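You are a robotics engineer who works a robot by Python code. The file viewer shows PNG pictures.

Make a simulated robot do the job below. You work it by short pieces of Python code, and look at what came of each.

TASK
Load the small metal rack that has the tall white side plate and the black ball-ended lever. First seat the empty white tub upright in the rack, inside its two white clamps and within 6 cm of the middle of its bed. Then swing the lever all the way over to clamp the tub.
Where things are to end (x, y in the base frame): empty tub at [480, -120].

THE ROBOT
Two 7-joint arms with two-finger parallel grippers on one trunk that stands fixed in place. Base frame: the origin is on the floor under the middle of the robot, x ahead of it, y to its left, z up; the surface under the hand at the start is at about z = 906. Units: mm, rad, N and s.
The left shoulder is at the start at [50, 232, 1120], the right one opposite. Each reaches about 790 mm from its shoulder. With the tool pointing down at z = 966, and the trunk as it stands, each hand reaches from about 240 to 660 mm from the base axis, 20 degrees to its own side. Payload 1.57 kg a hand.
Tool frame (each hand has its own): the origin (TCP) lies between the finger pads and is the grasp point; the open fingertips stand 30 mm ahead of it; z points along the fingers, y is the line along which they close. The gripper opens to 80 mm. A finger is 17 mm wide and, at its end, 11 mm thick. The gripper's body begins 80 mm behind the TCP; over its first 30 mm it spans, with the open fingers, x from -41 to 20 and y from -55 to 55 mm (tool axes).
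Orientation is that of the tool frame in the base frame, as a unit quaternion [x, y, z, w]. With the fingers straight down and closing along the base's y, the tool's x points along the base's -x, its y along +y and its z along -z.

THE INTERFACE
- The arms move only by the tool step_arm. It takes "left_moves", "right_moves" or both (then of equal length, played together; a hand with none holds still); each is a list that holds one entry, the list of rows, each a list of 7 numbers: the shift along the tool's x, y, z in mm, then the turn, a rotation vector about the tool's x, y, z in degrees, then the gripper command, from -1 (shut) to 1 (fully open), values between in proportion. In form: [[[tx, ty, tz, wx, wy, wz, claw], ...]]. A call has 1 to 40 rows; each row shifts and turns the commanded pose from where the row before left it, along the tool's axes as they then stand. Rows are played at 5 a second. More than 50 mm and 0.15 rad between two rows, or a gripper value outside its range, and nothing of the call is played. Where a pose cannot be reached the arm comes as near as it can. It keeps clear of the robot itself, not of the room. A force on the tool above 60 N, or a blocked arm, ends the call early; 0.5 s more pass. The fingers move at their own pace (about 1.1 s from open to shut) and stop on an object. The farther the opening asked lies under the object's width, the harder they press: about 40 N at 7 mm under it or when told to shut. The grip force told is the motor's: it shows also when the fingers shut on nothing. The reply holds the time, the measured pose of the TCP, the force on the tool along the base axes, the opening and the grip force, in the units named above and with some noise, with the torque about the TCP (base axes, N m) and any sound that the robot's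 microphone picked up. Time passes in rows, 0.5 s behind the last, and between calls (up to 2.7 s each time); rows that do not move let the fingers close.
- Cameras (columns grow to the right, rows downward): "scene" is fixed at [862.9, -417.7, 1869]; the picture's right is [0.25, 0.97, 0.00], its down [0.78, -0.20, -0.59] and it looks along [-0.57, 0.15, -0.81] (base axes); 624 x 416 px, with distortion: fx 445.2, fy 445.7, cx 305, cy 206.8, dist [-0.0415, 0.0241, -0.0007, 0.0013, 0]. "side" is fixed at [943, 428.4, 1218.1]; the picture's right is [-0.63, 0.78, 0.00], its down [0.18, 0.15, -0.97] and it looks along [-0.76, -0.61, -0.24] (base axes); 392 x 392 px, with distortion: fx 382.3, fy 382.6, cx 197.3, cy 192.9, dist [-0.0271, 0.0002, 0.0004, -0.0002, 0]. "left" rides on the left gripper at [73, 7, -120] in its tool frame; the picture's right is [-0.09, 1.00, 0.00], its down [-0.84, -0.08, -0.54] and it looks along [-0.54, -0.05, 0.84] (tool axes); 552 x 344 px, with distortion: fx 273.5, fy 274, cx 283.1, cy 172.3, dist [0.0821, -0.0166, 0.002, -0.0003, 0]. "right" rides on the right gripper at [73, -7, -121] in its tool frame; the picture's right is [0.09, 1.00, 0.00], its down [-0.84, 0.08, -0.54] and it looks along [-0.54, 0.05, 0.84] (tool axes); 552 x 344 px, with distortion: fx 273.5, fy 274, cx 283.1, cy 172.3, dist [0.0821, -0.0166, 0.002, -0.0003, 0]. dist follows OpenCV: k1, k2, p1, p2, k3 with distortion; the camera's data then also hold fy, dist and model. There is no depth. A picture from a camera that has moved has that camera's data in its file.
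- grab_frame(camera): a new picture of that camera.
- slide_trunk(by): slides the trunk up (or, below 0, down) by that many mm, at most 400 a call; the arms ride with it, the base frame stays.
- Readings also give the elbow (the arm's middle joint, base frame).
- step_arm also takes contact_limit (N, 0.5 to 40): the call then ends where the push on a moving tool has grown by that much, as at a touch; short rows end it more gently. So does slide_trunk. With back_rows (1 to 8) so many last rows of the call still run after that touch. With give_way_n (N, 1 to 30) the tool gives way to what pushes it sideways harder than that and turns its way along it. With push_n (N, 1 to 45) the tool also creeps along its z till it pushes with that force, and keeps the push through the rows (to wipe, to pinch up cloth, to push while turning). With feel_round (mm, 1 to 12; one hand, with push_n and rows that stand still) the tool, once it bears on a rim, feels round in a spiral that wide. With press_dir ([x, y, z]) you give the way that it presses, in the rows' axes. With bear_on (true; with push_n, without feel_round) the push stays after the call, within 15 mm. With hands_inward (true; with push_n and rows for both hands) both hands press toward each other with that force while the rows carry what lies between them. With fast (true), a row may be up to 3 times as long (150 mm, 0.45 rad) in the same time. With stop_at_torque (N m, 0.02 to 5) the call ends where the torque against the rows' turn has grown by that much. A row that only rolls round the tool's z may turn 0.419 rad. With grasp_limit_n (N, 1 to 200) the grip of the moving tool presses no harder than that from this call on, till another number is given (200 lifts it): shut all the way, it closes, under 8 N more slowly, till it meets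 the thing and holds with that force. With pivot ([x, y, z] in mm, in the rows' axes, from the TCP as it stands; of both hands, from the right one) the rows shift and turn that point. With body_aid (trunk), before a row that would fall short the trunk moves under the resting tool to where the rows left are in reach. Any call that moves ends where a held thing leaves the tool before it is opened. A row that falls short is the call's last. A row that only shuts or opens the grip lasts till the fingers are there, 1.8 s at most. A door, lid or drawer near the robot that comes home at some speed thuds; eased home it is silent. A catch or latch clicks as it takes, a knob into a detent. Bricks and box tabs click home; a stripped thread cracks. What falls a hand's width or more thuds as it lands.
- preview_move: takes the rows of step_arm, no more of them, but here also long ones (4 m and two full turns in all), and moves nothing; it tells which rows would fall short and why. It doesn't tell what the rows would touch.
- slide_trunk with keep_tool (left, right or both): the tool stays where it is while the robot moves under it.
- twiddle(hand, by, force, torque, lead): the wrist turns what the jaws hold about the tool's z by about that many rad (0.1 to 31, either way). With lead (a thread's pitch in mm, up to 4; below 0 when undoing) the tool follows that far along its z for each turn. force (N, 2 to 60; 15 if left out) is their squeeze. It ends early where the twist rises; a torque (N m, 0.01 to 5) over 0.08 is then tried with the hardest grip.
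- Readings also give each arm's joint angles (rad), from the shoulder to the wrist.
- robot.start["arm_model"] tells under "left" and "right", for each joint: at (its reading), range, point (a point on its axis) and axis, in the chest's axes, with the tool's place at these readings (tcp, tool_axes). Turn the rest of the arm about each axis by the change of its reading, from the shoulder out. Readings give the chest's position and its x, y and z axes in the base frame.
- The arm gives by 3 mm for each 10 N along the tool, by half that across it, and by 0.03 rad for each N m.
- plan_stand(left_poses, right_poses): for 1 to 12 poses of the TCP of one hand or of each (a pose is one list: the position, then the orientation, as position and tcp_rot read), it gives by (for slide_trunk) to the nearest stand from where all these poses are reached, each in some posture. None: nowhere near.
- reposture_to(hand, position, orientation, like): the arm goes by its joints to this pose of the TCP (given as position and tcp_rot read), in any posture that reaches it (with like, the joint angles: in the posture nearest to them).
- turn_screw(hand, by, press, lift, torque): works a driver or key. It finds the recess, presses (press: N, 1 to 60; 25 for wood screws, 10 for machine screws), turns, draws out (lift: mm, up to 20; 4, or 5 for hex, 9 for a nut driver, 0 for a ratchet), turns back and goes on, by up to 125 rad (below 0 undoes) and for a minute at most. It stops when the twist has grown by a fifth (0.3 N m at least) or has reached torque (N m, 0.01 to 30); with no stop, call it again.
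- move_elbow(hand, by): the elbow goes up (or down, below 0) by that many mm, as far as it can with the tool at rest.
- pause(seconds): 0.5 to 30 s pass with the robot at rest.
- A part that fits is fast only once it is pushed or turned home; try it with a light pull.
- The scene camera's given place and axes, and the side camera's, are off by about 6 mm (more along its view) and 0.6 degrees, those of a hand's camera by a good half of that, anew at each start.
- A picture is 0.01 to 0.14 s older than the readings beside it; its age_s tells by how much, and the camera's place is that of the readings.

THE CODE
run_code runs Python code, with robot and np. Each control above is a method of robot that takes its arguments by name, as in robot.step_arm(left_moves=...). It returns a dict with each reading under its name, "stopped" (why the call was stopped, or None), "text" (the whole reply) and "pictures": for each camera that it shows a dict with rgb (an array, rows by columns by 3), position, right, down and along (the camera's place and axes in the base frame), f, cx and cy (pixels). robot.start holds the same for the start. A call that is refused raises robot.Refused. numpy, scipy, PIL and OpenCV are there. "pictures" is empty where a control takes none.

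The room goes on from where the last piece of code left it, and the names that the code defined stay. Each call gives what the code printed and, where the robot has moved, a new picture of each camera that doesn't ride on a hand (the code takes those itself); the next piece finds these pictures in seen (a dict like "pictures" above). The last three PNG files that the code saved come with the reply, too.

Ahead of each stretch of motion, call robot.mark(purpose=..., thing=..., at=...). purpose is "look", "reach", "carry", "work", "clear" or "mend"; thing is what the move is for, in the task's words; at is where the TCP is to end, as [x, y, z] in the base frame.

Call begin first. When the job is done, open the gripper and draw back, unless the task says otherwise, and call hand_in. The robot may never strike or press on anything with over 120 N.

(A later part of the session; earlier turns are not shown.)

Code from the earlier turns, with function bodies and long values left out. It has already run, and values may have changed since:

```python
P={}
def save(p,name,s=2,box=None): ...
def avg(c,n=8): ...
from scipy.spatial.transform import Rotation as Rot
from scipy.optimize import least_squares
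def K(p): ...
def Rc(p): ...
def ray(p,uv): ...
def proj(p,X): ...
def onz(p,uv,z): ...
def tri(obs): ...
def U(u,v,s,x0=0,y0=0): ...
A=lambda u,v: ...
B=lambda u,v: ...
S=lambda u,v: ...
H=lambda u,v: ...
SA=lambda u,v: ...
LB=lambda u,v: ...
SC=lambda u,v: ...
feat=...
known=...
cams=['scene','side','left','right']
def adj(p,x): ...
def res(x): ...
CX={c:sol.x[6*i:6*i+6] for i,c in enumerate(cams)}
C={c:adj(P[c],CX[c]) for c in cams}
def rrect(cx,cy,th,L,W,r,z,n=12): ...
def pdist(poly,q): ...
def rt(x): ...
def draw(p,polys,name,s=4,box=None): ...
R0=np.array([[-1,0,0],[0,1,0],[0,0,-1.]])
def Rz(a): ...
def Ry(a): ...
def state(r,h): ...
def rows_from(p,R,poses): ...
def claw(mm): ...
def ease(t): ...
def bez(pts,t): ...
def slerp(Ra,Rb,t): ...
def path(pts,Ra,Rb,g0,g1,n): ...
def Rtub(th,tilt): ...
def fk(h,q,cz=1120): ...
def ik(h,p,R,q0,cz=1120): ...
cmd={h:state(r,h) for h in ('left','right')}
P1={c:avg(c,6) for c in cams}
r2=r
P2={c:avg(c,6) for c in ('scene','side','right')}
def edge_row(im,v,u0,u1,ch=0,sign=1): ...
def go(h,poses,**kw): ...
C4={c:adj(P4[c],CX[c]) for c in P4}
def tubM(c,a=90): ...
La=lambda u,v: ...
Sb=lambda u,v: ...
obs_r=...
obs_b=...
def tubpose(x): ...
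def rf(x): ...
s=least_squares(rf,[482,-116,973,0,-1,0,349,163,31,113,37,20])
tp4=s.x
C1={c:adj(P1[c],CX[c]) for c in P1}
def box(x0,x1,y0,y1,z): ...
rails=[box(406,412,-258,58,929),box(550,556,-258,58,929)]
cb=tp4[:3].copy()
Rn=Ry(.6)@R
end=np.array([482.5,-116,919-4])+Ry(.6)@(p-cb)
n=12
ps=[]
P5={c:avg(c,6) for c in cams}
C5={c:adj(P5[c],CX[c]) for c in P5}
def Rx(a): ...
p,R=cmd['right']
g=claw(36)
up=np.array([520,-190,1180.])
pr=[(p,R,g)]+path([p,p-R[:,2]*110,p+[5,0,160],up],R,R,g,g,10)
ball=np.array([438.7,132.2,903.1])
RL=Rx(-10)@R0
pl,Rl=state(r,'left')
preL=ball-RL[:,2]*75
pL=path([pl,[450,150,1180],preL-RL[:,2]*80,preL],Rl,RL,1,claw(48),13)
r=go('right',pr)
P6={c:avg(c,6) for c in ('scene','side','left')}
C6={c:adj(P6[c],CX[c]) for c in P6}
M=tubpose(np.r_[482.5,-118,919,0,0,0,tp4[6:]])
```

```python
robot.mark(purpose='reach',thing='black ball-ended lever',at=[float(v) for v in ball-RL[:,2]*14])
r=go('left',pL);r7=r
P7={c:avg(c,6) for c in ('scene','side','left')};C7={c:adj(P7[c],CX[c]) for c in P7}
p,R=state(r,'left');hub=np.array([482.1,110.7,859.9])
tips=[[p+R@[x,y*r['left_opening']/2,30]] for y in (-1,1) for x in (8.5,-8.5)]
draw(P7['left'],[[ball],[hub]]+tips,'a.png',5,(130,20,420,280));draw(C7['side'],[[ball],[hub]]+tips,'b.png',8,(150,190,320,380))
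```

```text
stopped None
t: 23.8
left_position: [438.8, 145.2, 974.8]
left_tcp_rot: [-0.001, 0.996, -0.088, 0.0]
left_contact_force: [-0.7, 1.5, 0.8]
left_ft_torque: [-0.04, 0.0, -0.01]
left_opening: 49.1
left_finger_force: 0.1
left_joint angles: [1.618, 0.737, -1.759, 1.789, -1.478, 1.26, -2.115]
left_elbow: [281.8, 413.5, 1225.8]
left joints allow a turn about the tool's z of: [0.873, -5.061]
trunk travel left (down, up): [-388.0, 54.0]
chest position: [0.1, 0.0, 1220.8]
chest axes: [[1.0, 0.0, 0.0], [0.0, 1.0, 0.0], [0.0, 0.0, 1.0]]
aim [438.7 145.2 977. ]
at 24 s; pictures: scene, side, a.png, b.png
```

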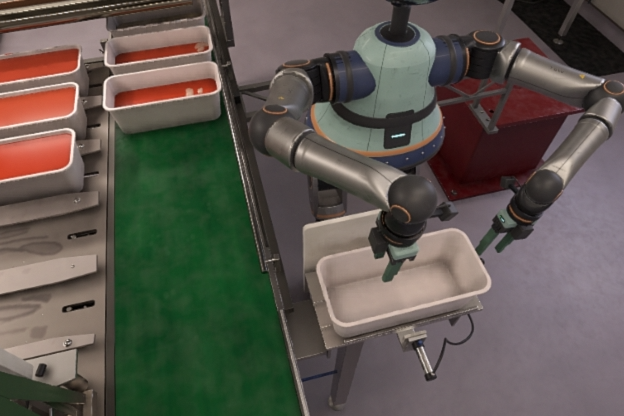

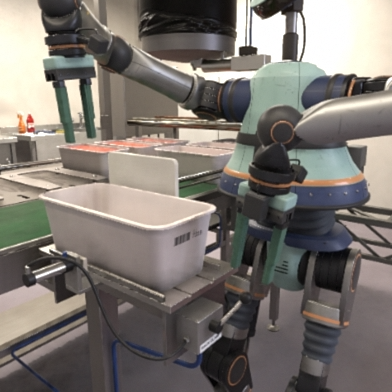

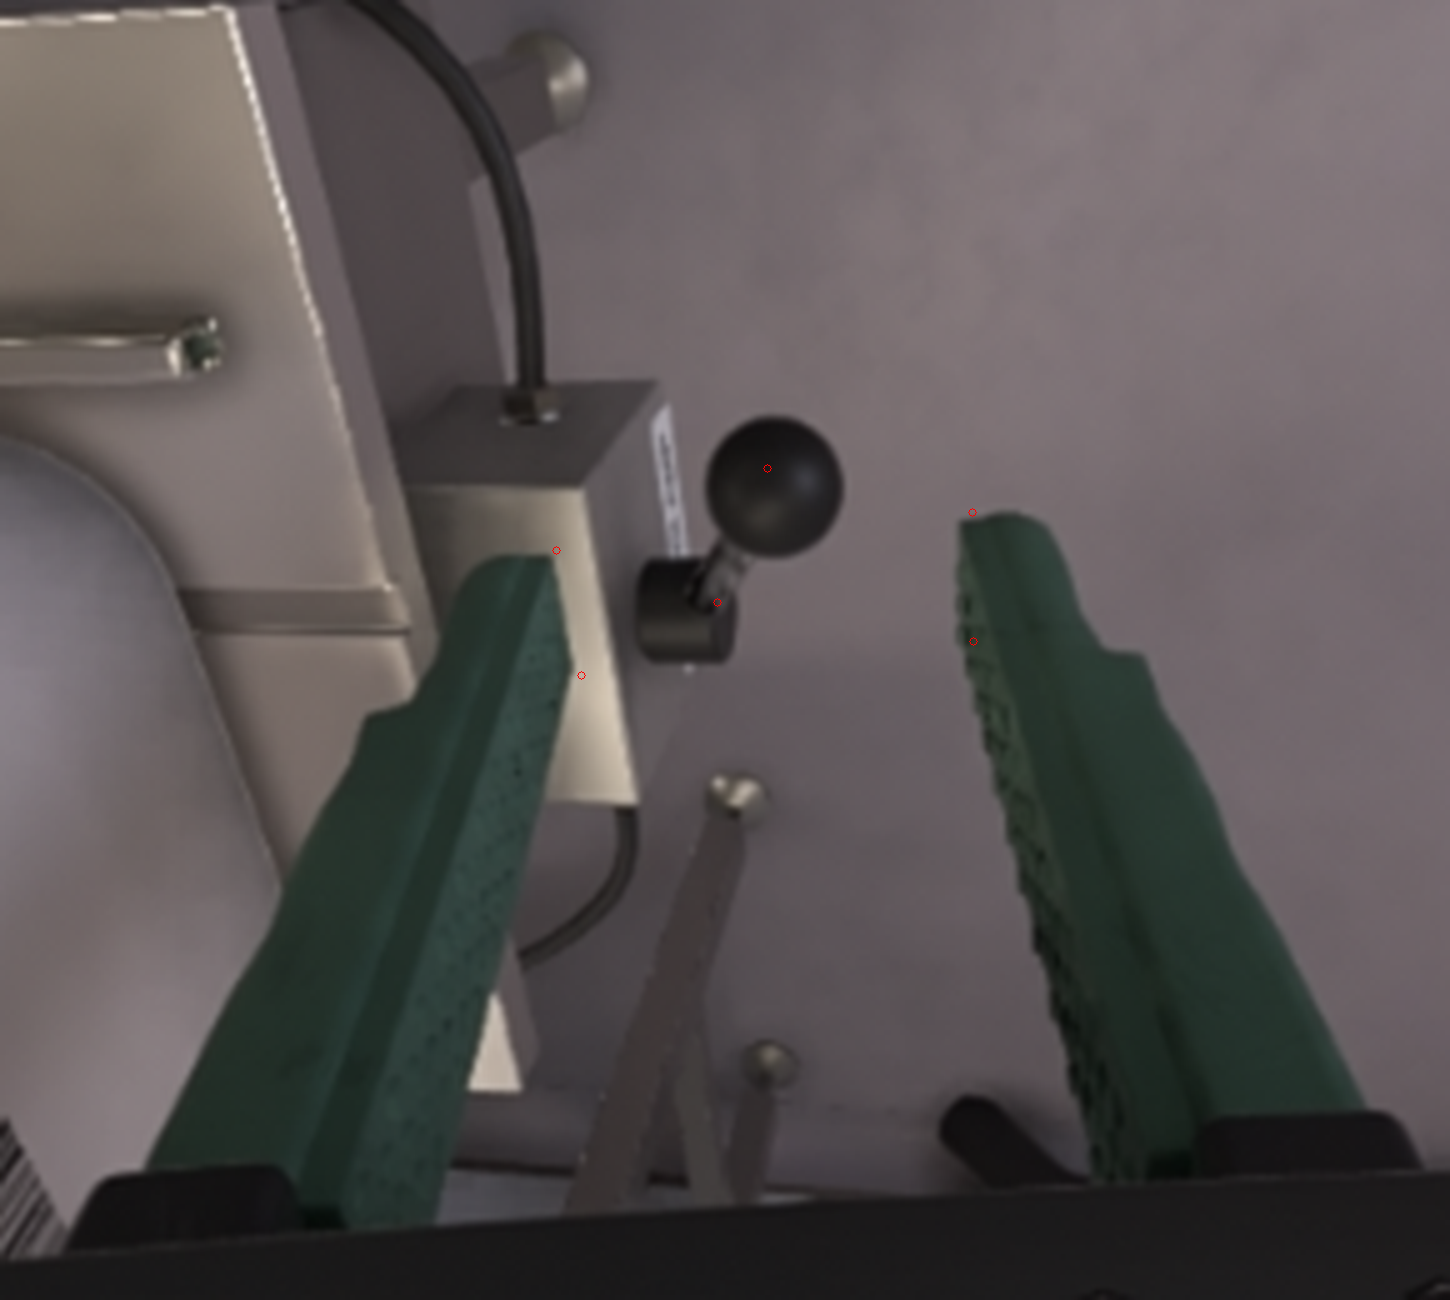

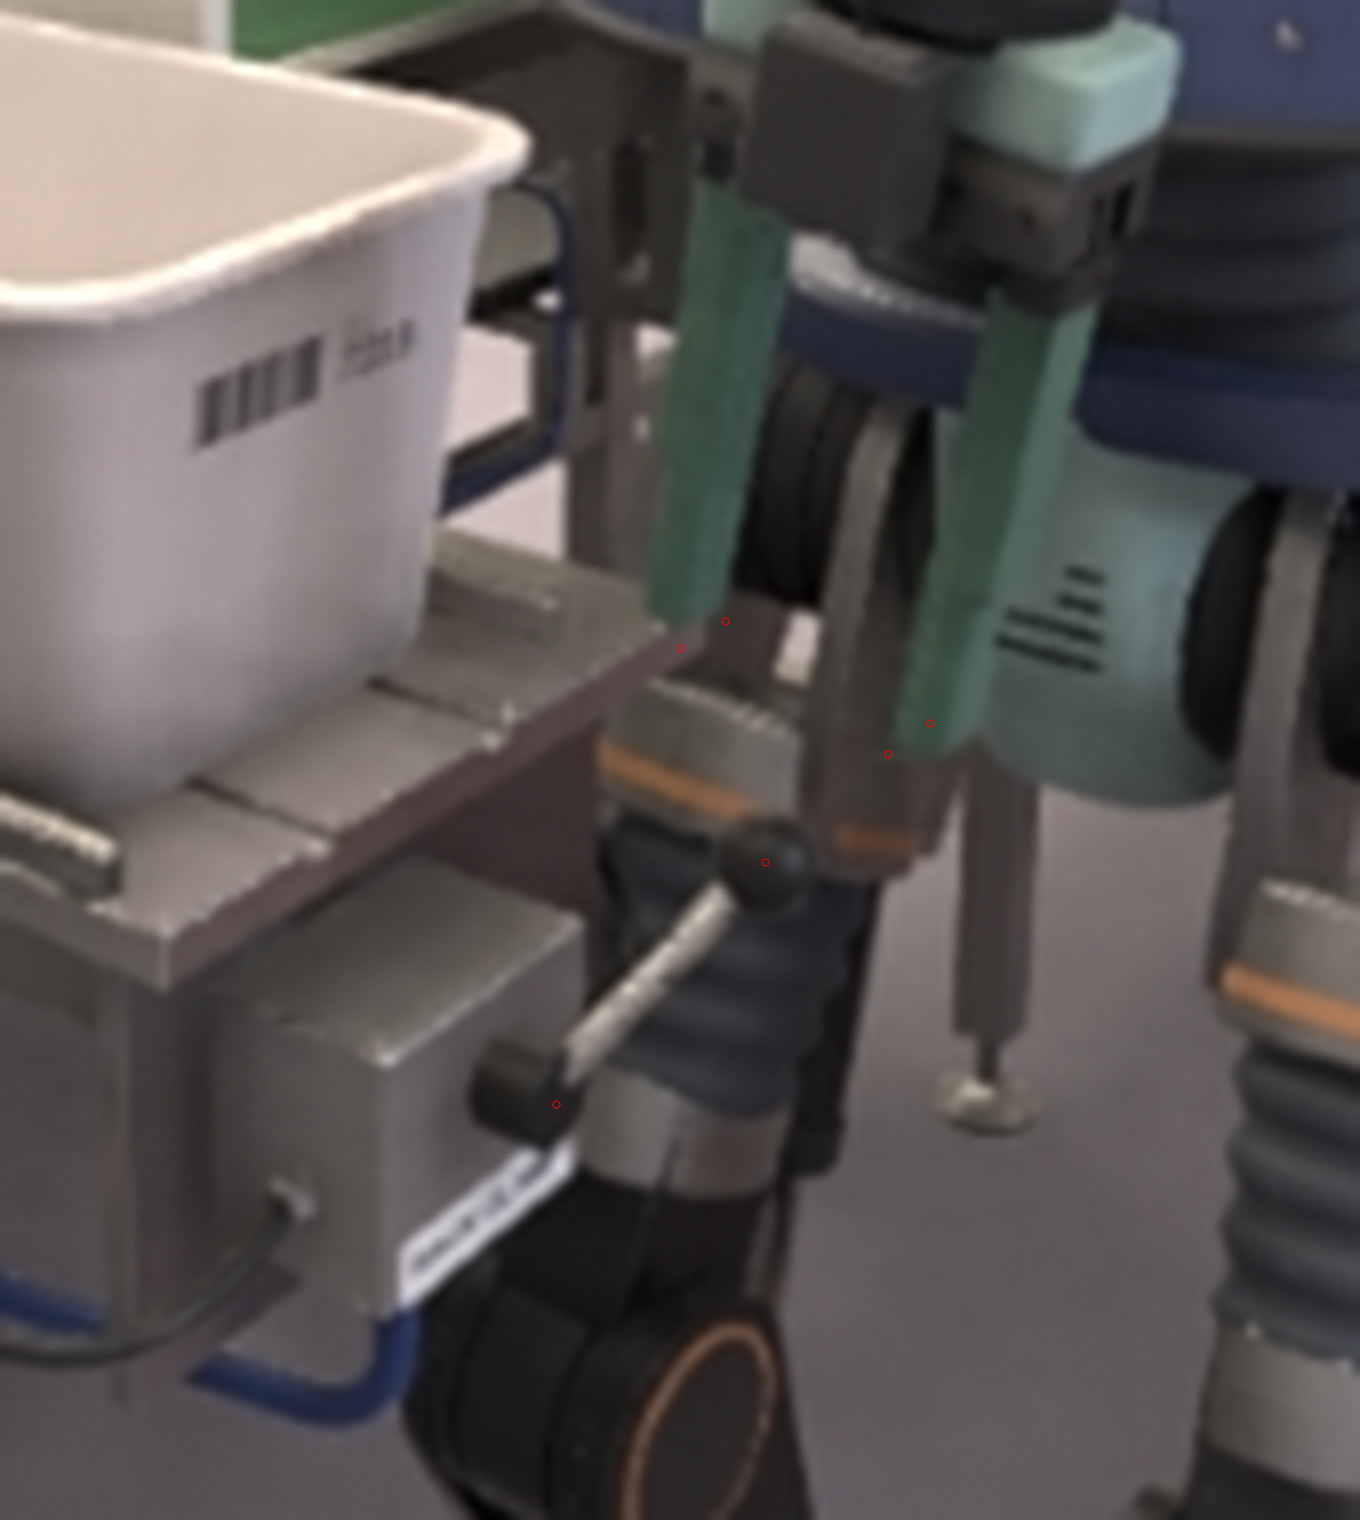

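```python
L7=lambda u,v:U(u,v,5,130,20);S7=lambda u,v:U(u,v,8,150,190)
views={'scene':('scene',P['scene']),'side':('side',P['side']),'left':('left',P['left']),'right':('right',P['right']),'l7':('left',P7['left']),'l6':('left',P6['left']),'r2':('right',P2['right'])}
f2={k:dict(v) for k,v in feat.items()}
f2['ball'].update(l7=L7(775,486),l6=La(1221,123))
f2['bedFL'].update(l7=L7(523,1091),l6=La(1102,446))
f2['bedNL'].update(l7=L7(231,6))
f2['boxF'].update(l7=L7(638,806),l6=La(1137,320))
f2['boxN'].update(l7=L7(583,487),l6=La(1124,151))
f2['hub']={'side':SA(692,680),'left':LB(645,700),'l7':L7(726,611)}
p,R=state(r7,'left');o=r7['left_opening']/2;p2,R2=state(r2,'right')
kn=known+[(p+R@[0,-o,30],{'l7':L7(562,612)}),(p+R@[0,o,30],{'l7':L7(960,578)}),
 (p+R@[0,-o-5.5,30],{'side':S7(683,618)}),(p+R@[0,o+5.5,30],{'side':S7(932,745)}),
 (p2+R2@[8.5,-22.8,30],{'r2':H(604,301)}),(p2+R2@[8.5,22.8,30],{'r2':H(798,318)})]
nm=list(f2);X0=np.array([tri([(views[c][1],uv) for c,uv in f2[k].items()])[0] for k in nm])
def res2(x):
    V={v:adj(pp,x[6*cams.index(c):6*cams.index(c)+6]) for v,(c,pp) in views.items()};X=x[24:].reshape(-1,3);r=[]
    for i,c in enumerate(cams):
        s=1 if i<2 else .55
        r+=list(x[6*i:6*i+3]/(np.array([4,4,6])*s))+list(x[6*i+3:6*i+6]/(.4*s))
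    for k,Xk in zip(nm,X):
        for c,uv in f2[k].items(): r+=list((proj(V[c],Xk)[0]-uv)/.6)
    for Xk,o in kn:
        for c,uv in o.items(): r+=list((proj(V[c],Xk)[0]-uv)/.8)
    r+=[(X[1,2]-X[2,2])/.3,(X[1,2]-X[3,2])/.3,(X[5,2]-X[6,2])/.3]
    return np.array(r)
s2=least_squares(res2,np.r_[np.zeros(24),X0.ravel()]);print(s2.cost,len(s2.fun))
CX2={c:s2.x[6*i:6*i+6] for i,c in enumerate(cams)}
for c in cams: print(c,CX2[c].round(2).tolist())
F=dict(zip(nm,s2.x[24:].reshape(-1,3)));print(F)
d=F['ball']-F['hub'];print(np.hypot(d[0],d[2]),np.degrees(np.arctan2(d[0],d[2])))
print('dia',138/5/273.5*np.linalg.norm(F['ball']-adj(P7['left'],CX2['left'])['position']))
```

```text
26.059879684962887 125
scene [-3.1, -6.38, -4.8, 0.01, 0.22, 0.03]
side [-0.05, -2.12, 0.03, -0.13, -0.43, -0.06]
left [1.57, 0.66, -6.93, 0.05, 0.24, 0.1]
right [-0.81, 1.18, -2.68, 0.07, -0.41, -0.23]
{'ball': array([441.1, 133.9, 902.6]), 'bedFL': array([561.1,  74.4, 918.3]), 'bedNL': array([372.3,  75. , 918.3]), 'bedFR': array([ 560. , -299.6,  918.4]), 'blue': array([ 612.8, -114.9,  972.3]), 'boxF': array([518.5,  94.1, 879.1]), 'boxN': array([450.1,  94.4, 879.1]), 'hub': array([484.7, 112.2, 859.3])}
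61.48369059692966 -45.14168427606873
dia 21.65554768676904
at 24 s; pictures: none, as the robot has not moved
```

```python
ball=F['ball'];hub=F['hub'].copy();hub[0]=484.5
cmd['left']=state(r7,'left')
gL=ball-RL[:,2]*14
robot.mark(purpose='reach',thing='black ball-ended lever',at=[float(v) for v in gL])
r=go('left',path([cmd['left'][0],gL],cmd['left'][1],RL,claw(48),claw(40),6)+[(gL,RL,-1)]);r8=r
P8={c:avg(c,4) for c in ('side','left')};C8={c:adj(P8[c],CX2[c]) for c in P8}
p,R=state(r,'left')
draw(C8['left'],[[p+R[:,2]*14],[hub]],'a.png',5,(130,20,420,280));draw(C8['side'],[[ball],[hub]],'b.png',8,(150,190,320,380))
```

```text
stopped None
t: 25.9
left_position: [439.2, 137.1, 917.8]
left_tcp_rot: [0.0, 0.996, -0.088, 0.002]
left_contact_force: [0.1, 0.6, -0.5]
left_ft_torque: [-0.02, -0.01, 0.02]
left_opening: 21.1
left_finger_force: 39.8
left_joint angles: [1.504, 0.686, -1.803, 1.731, -1.578, 1.157, -2.108]
left_elbow: [289.9, 404.5, 1202.5]
left joints allow a turn about the tool's z of: [0.873, -5.061]
trunk travel left (down, up): [-388.0, 54.0]
chest position: [0.1, 0.1, 1220.7]
chest axes: [[1.0, 0.0, 0.0], [0.0, 1.0, -0.0001], [0.0, 0.0001, 1.0]]
aim [441.1 136.3 916.4]
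at 26 s; pictures: scene, side, a.png, b.png
```

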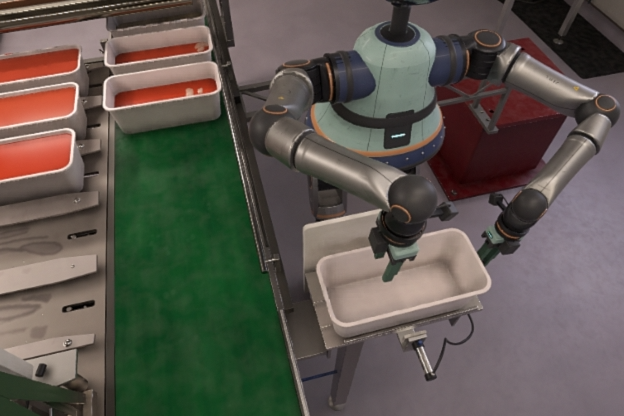

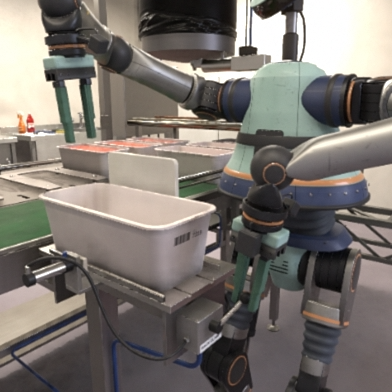

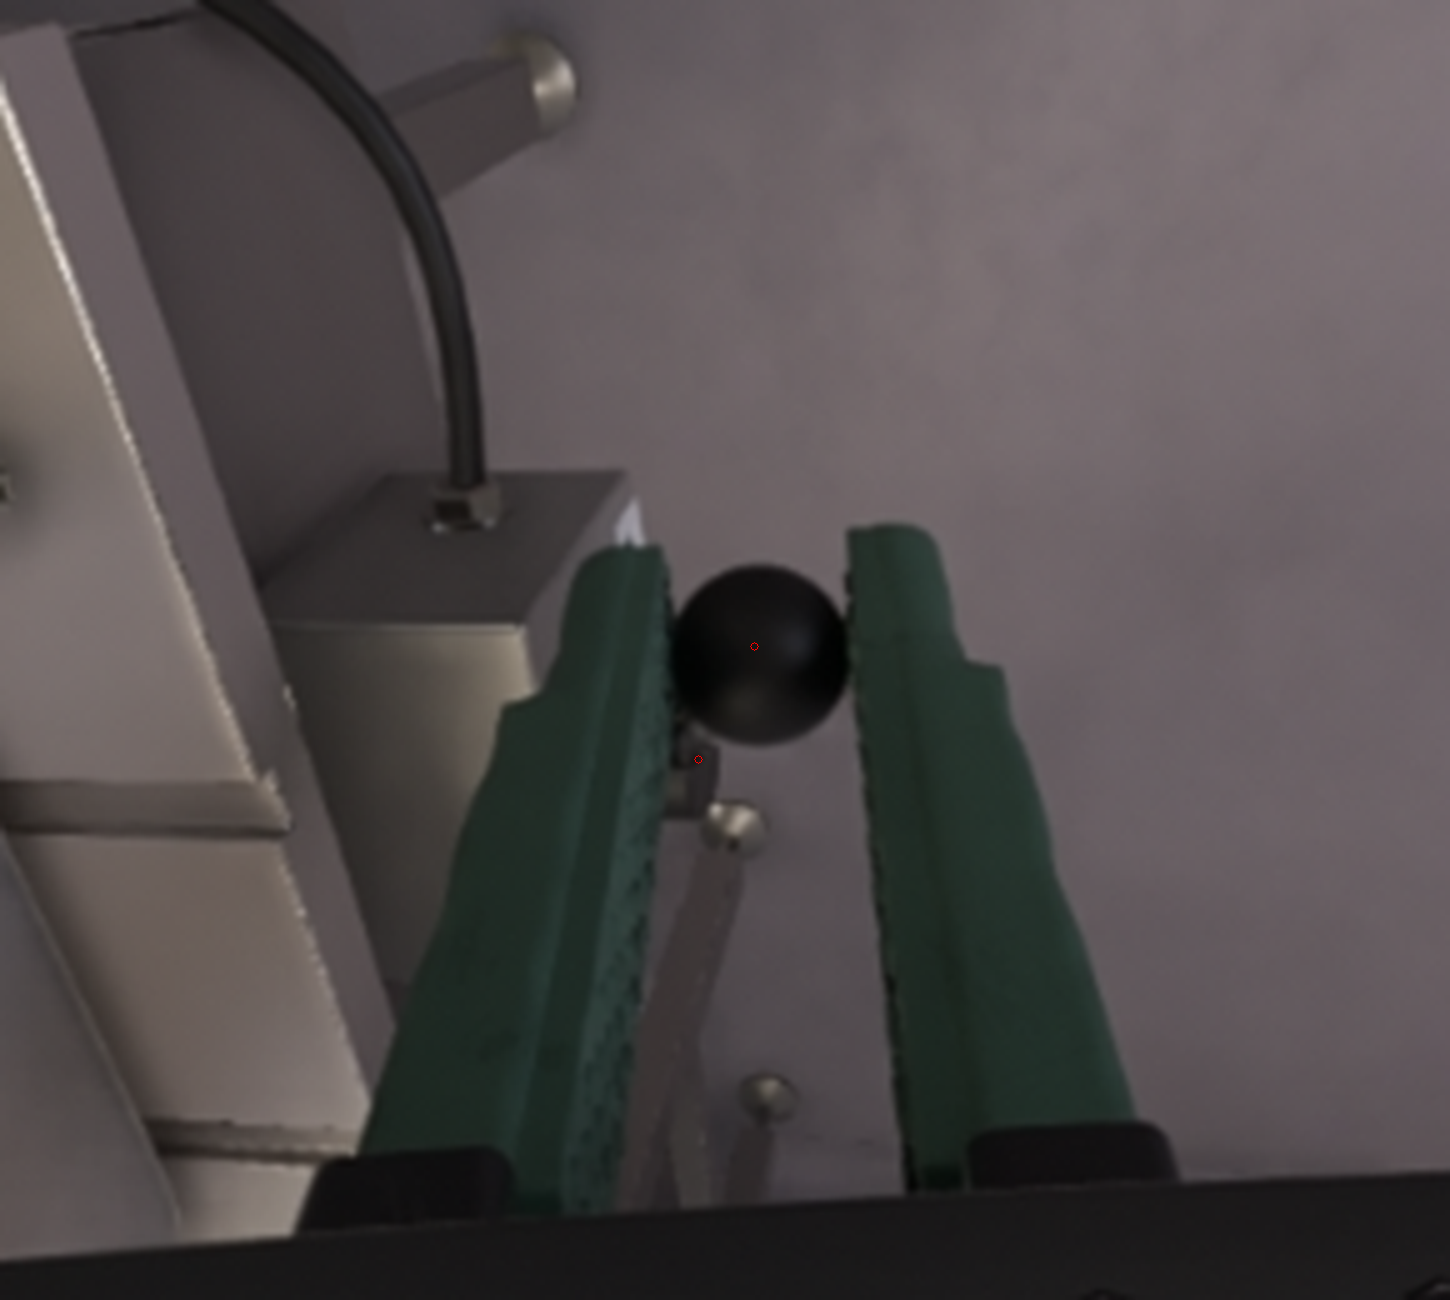

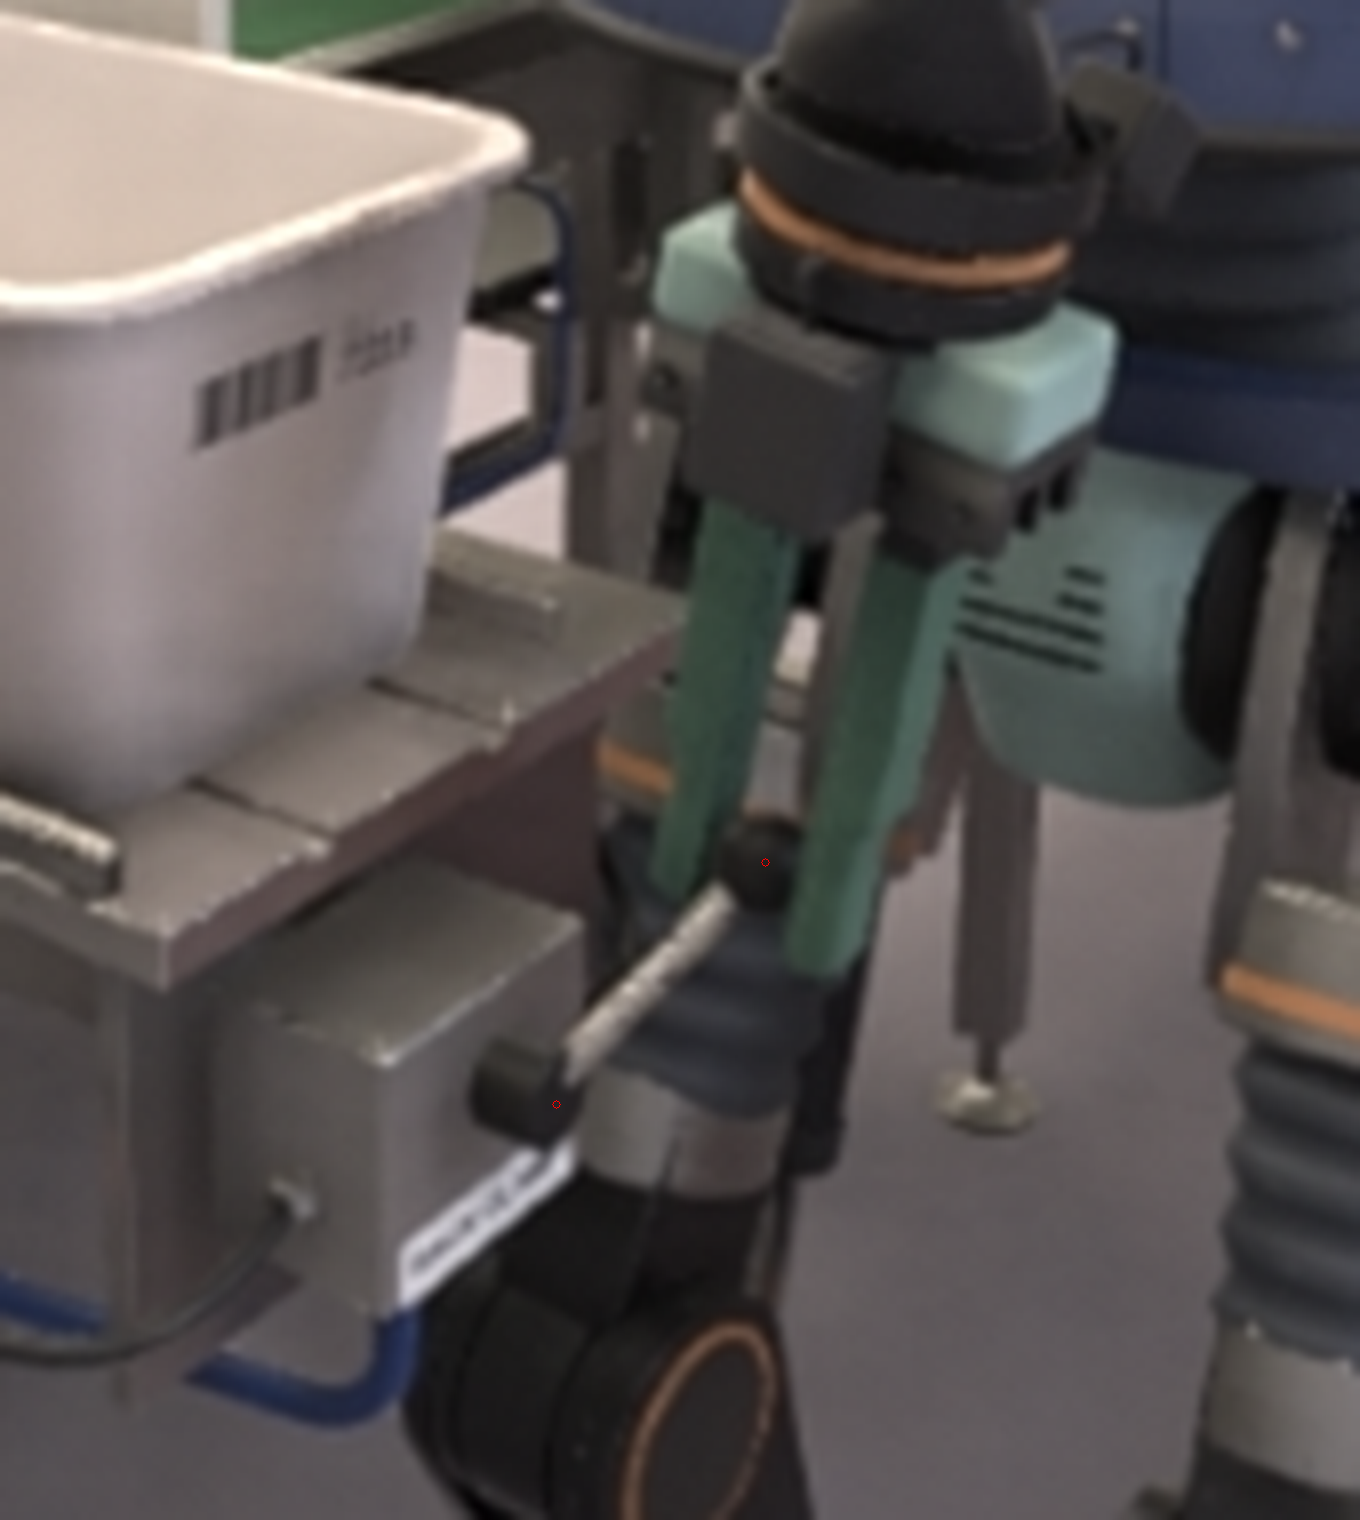

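```python
rad=61.4;a0=-45.1;pg,Rg_=cmd['left']
def arcp(a): return pg+rad*np.array([np.sin(np.radians(a))-np.sin(np.radians(a0)),0,np.cos(np.radians(a))-np.cos(np.radians(a0))])
ps=[(arcp(a),Rg_,-1) for a in np.linspace(a0,55,23)[1:]]
print(robot.preview_move(left_moves=[rows_from(pg,Rg_,ps)])['text'])
robot.mark(purpose='work',thing='black ball-ended lever',at=[float(v) for v in arcp(45)])
r=go('left',ps,contact_limit=15);r9=r
P9={c:avg(c,4) for c in cams};C9={c:adj(P9[c],CX2[c]) for c in P9}
p,R=state(r,'left');b=ball+p-state(r8,'left')[0];d=b-hub;print(b,np.hypot(d[0],d[2]),np.degrees(np.arctan2(d[0],d[2])))
arc=[[np.array([hub[0]+rad*np.sin(np.radians(a)),ball[1],hub[2]+rad*np.cos(np.radians(a))])] for a in range(-45,76,15)]
draw(C9['left'],[[p+R[:,2]*14],[hub]],'a.png',5,(130,20,420,280));draw(C9['side'],arc+[[hub]],'b.png',6,(10,160,270,380));save(P9['scene'],'c.png',6,(280,190,510,400))
```

```text
every row is in reach
stopped stopped in row 22 (left hand): the force on the tool changed by as much as was asked; the commanded pose now lies on the row's line, as far along as the tool got
t: 30.9
left_position: [526.9, 137.1, 918.3]
left_tcp_rot: [-0.002, 0.996, -0.09, -0.005]
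left_contact_force: [-5.4, 1.4, 2.9]
left_ft_torque: [0.09, 0.04, 0.02]
left_opening: 20.8
left_finger_force: 40.1
left_joint angles: [1.463, 0.489, -1.728, 1.25, -1.452, 1.232, -2.409]
left_elbow: [319.0, 352.8, 1188.5]
left joints allow a turn about the tool's z of: [0.524, -5.411]
trunk travel left (down, up): [-390.0, 53.0]
chest position: [-0.9, 0.9, 1220.9]
chest axes: [[1.0, 0.0, 0.0009], [0.0, 1.0, -0.0002], [-0.0009, 0.0002, 1.0]]
heard: click
stopped in row 22 (left hand): the force on the tool changed by as much as was asked; the commanded pose now lies on the row's line, as far along as the tool got
aim [534.9 136.3 908.3]
[528.8 133.9 903.1] 62.32583495747497 45.263476906976344
at 31 s; pictures: scene, side, a.png, b.png, c.png
```

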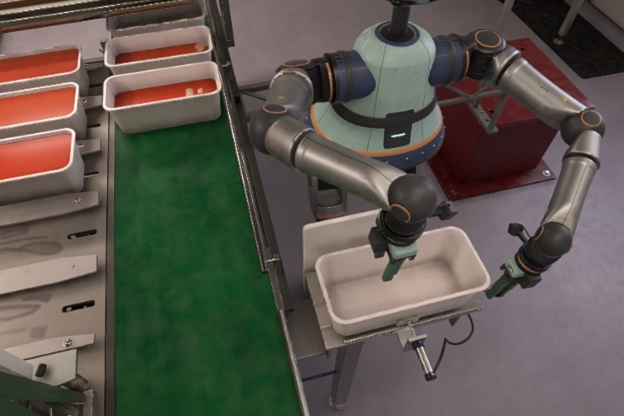

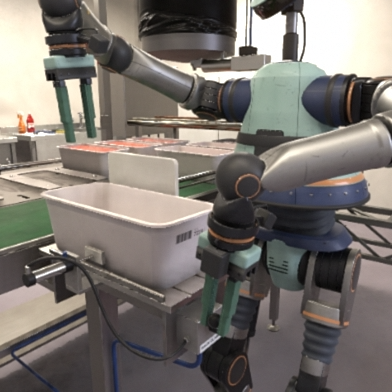

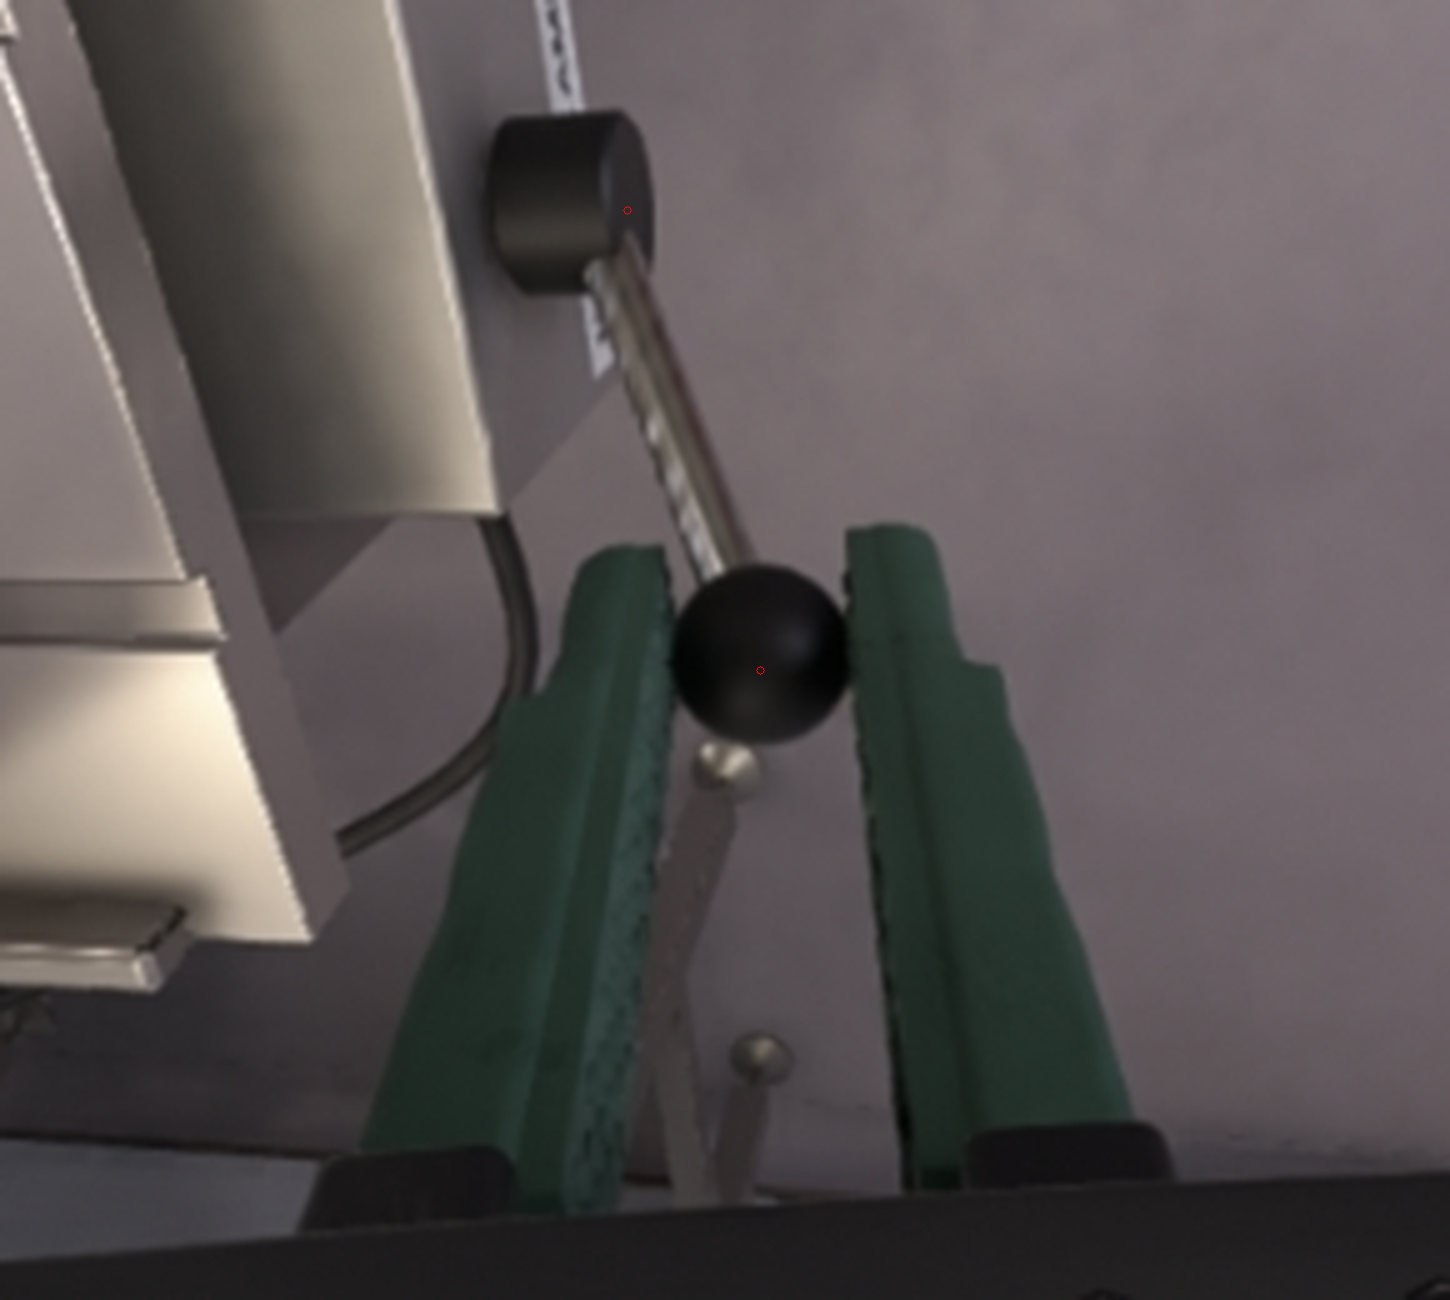

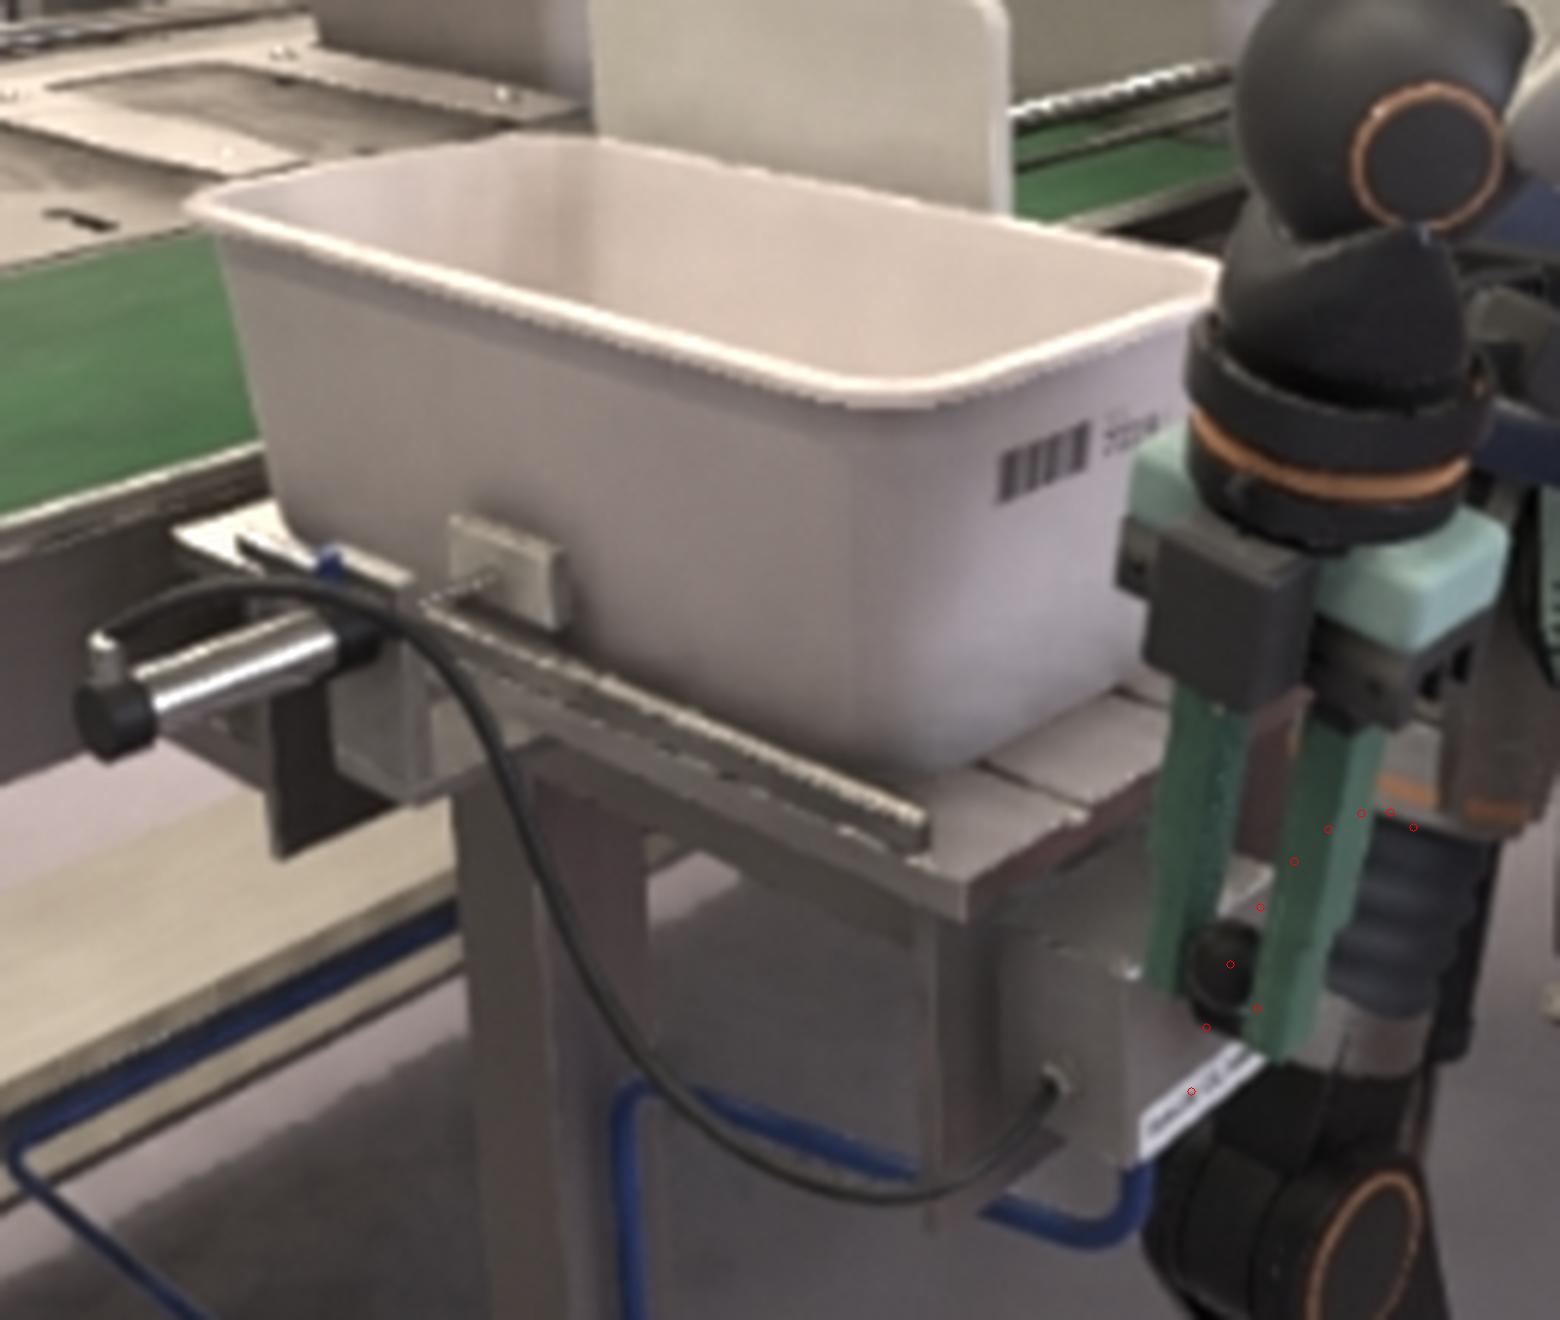

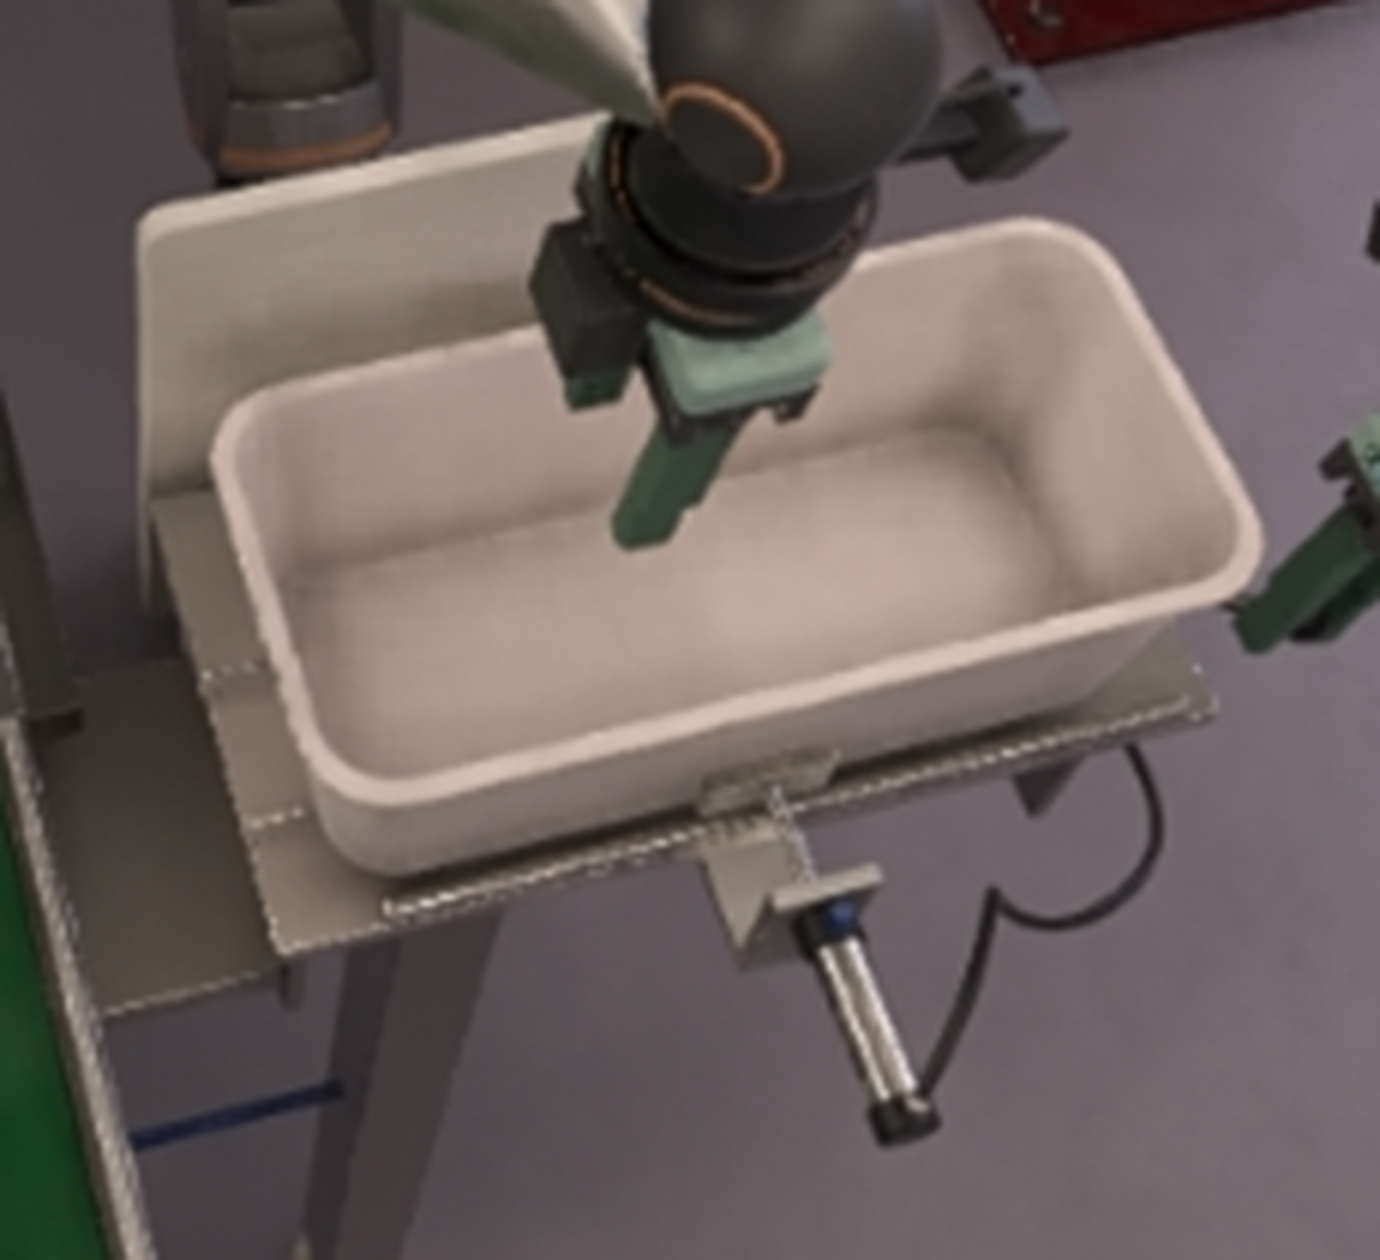

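```python
p,R=cmd['left'];g=claw(50)
outp=np.array([490,185,1110.])
ps=[(p,R,g)]+path([p,p-R[:,2]*110,outp],R,R,g,1,10)
robot.mark(purpose='clear',thing='black ball-ended lever',at=outp.tolist())
r=go('left',ps)
PA={c:avg(c,6) for c in cams};CA={c:adj(PA[c],CX2[c]) for c in PA}
draw(CA['side'],arc+[[hub]],'b.png',6,(10,160,270,380));save(PA['right'],'c.png',2.5);draw(CA['left'],arc+[[hub]],'a.png',2.5)
```

```text
stopped None
t: 34.8
left_position: [490.0, 182.9, 1110.2]
left_tcp_rot: [0.001, 0.996, -0.087, 0.002]
left_contact_force: [0.5, 0.2, 0.1]
left_ft_torque: [-0.02, -0.02, 0.0]
left_opening: 79.6
left_finger_force: 0.0
left_joint angles: [1.808, 0.71, -1.604, 1.504, -1.279, 1.574, -2.335]
left_elbow: [279.5, 405.8, 1274.9]
left joints allow a turn about the tool's z of: [0.698, -5.585]
trunk travel left (down, up): [-390.0, 53.0]
chest position: [0.9, 0.2, 1220.2]
chest axes: [[1.0, 0.0, 0.0], [0.0, 1.0, -0.0001], [0.0, 0.0001, 1.0]]
aim [ 490.  185. 1110.]
at 35 s; pictures: scene, side, b.png, c.png, a.png
```

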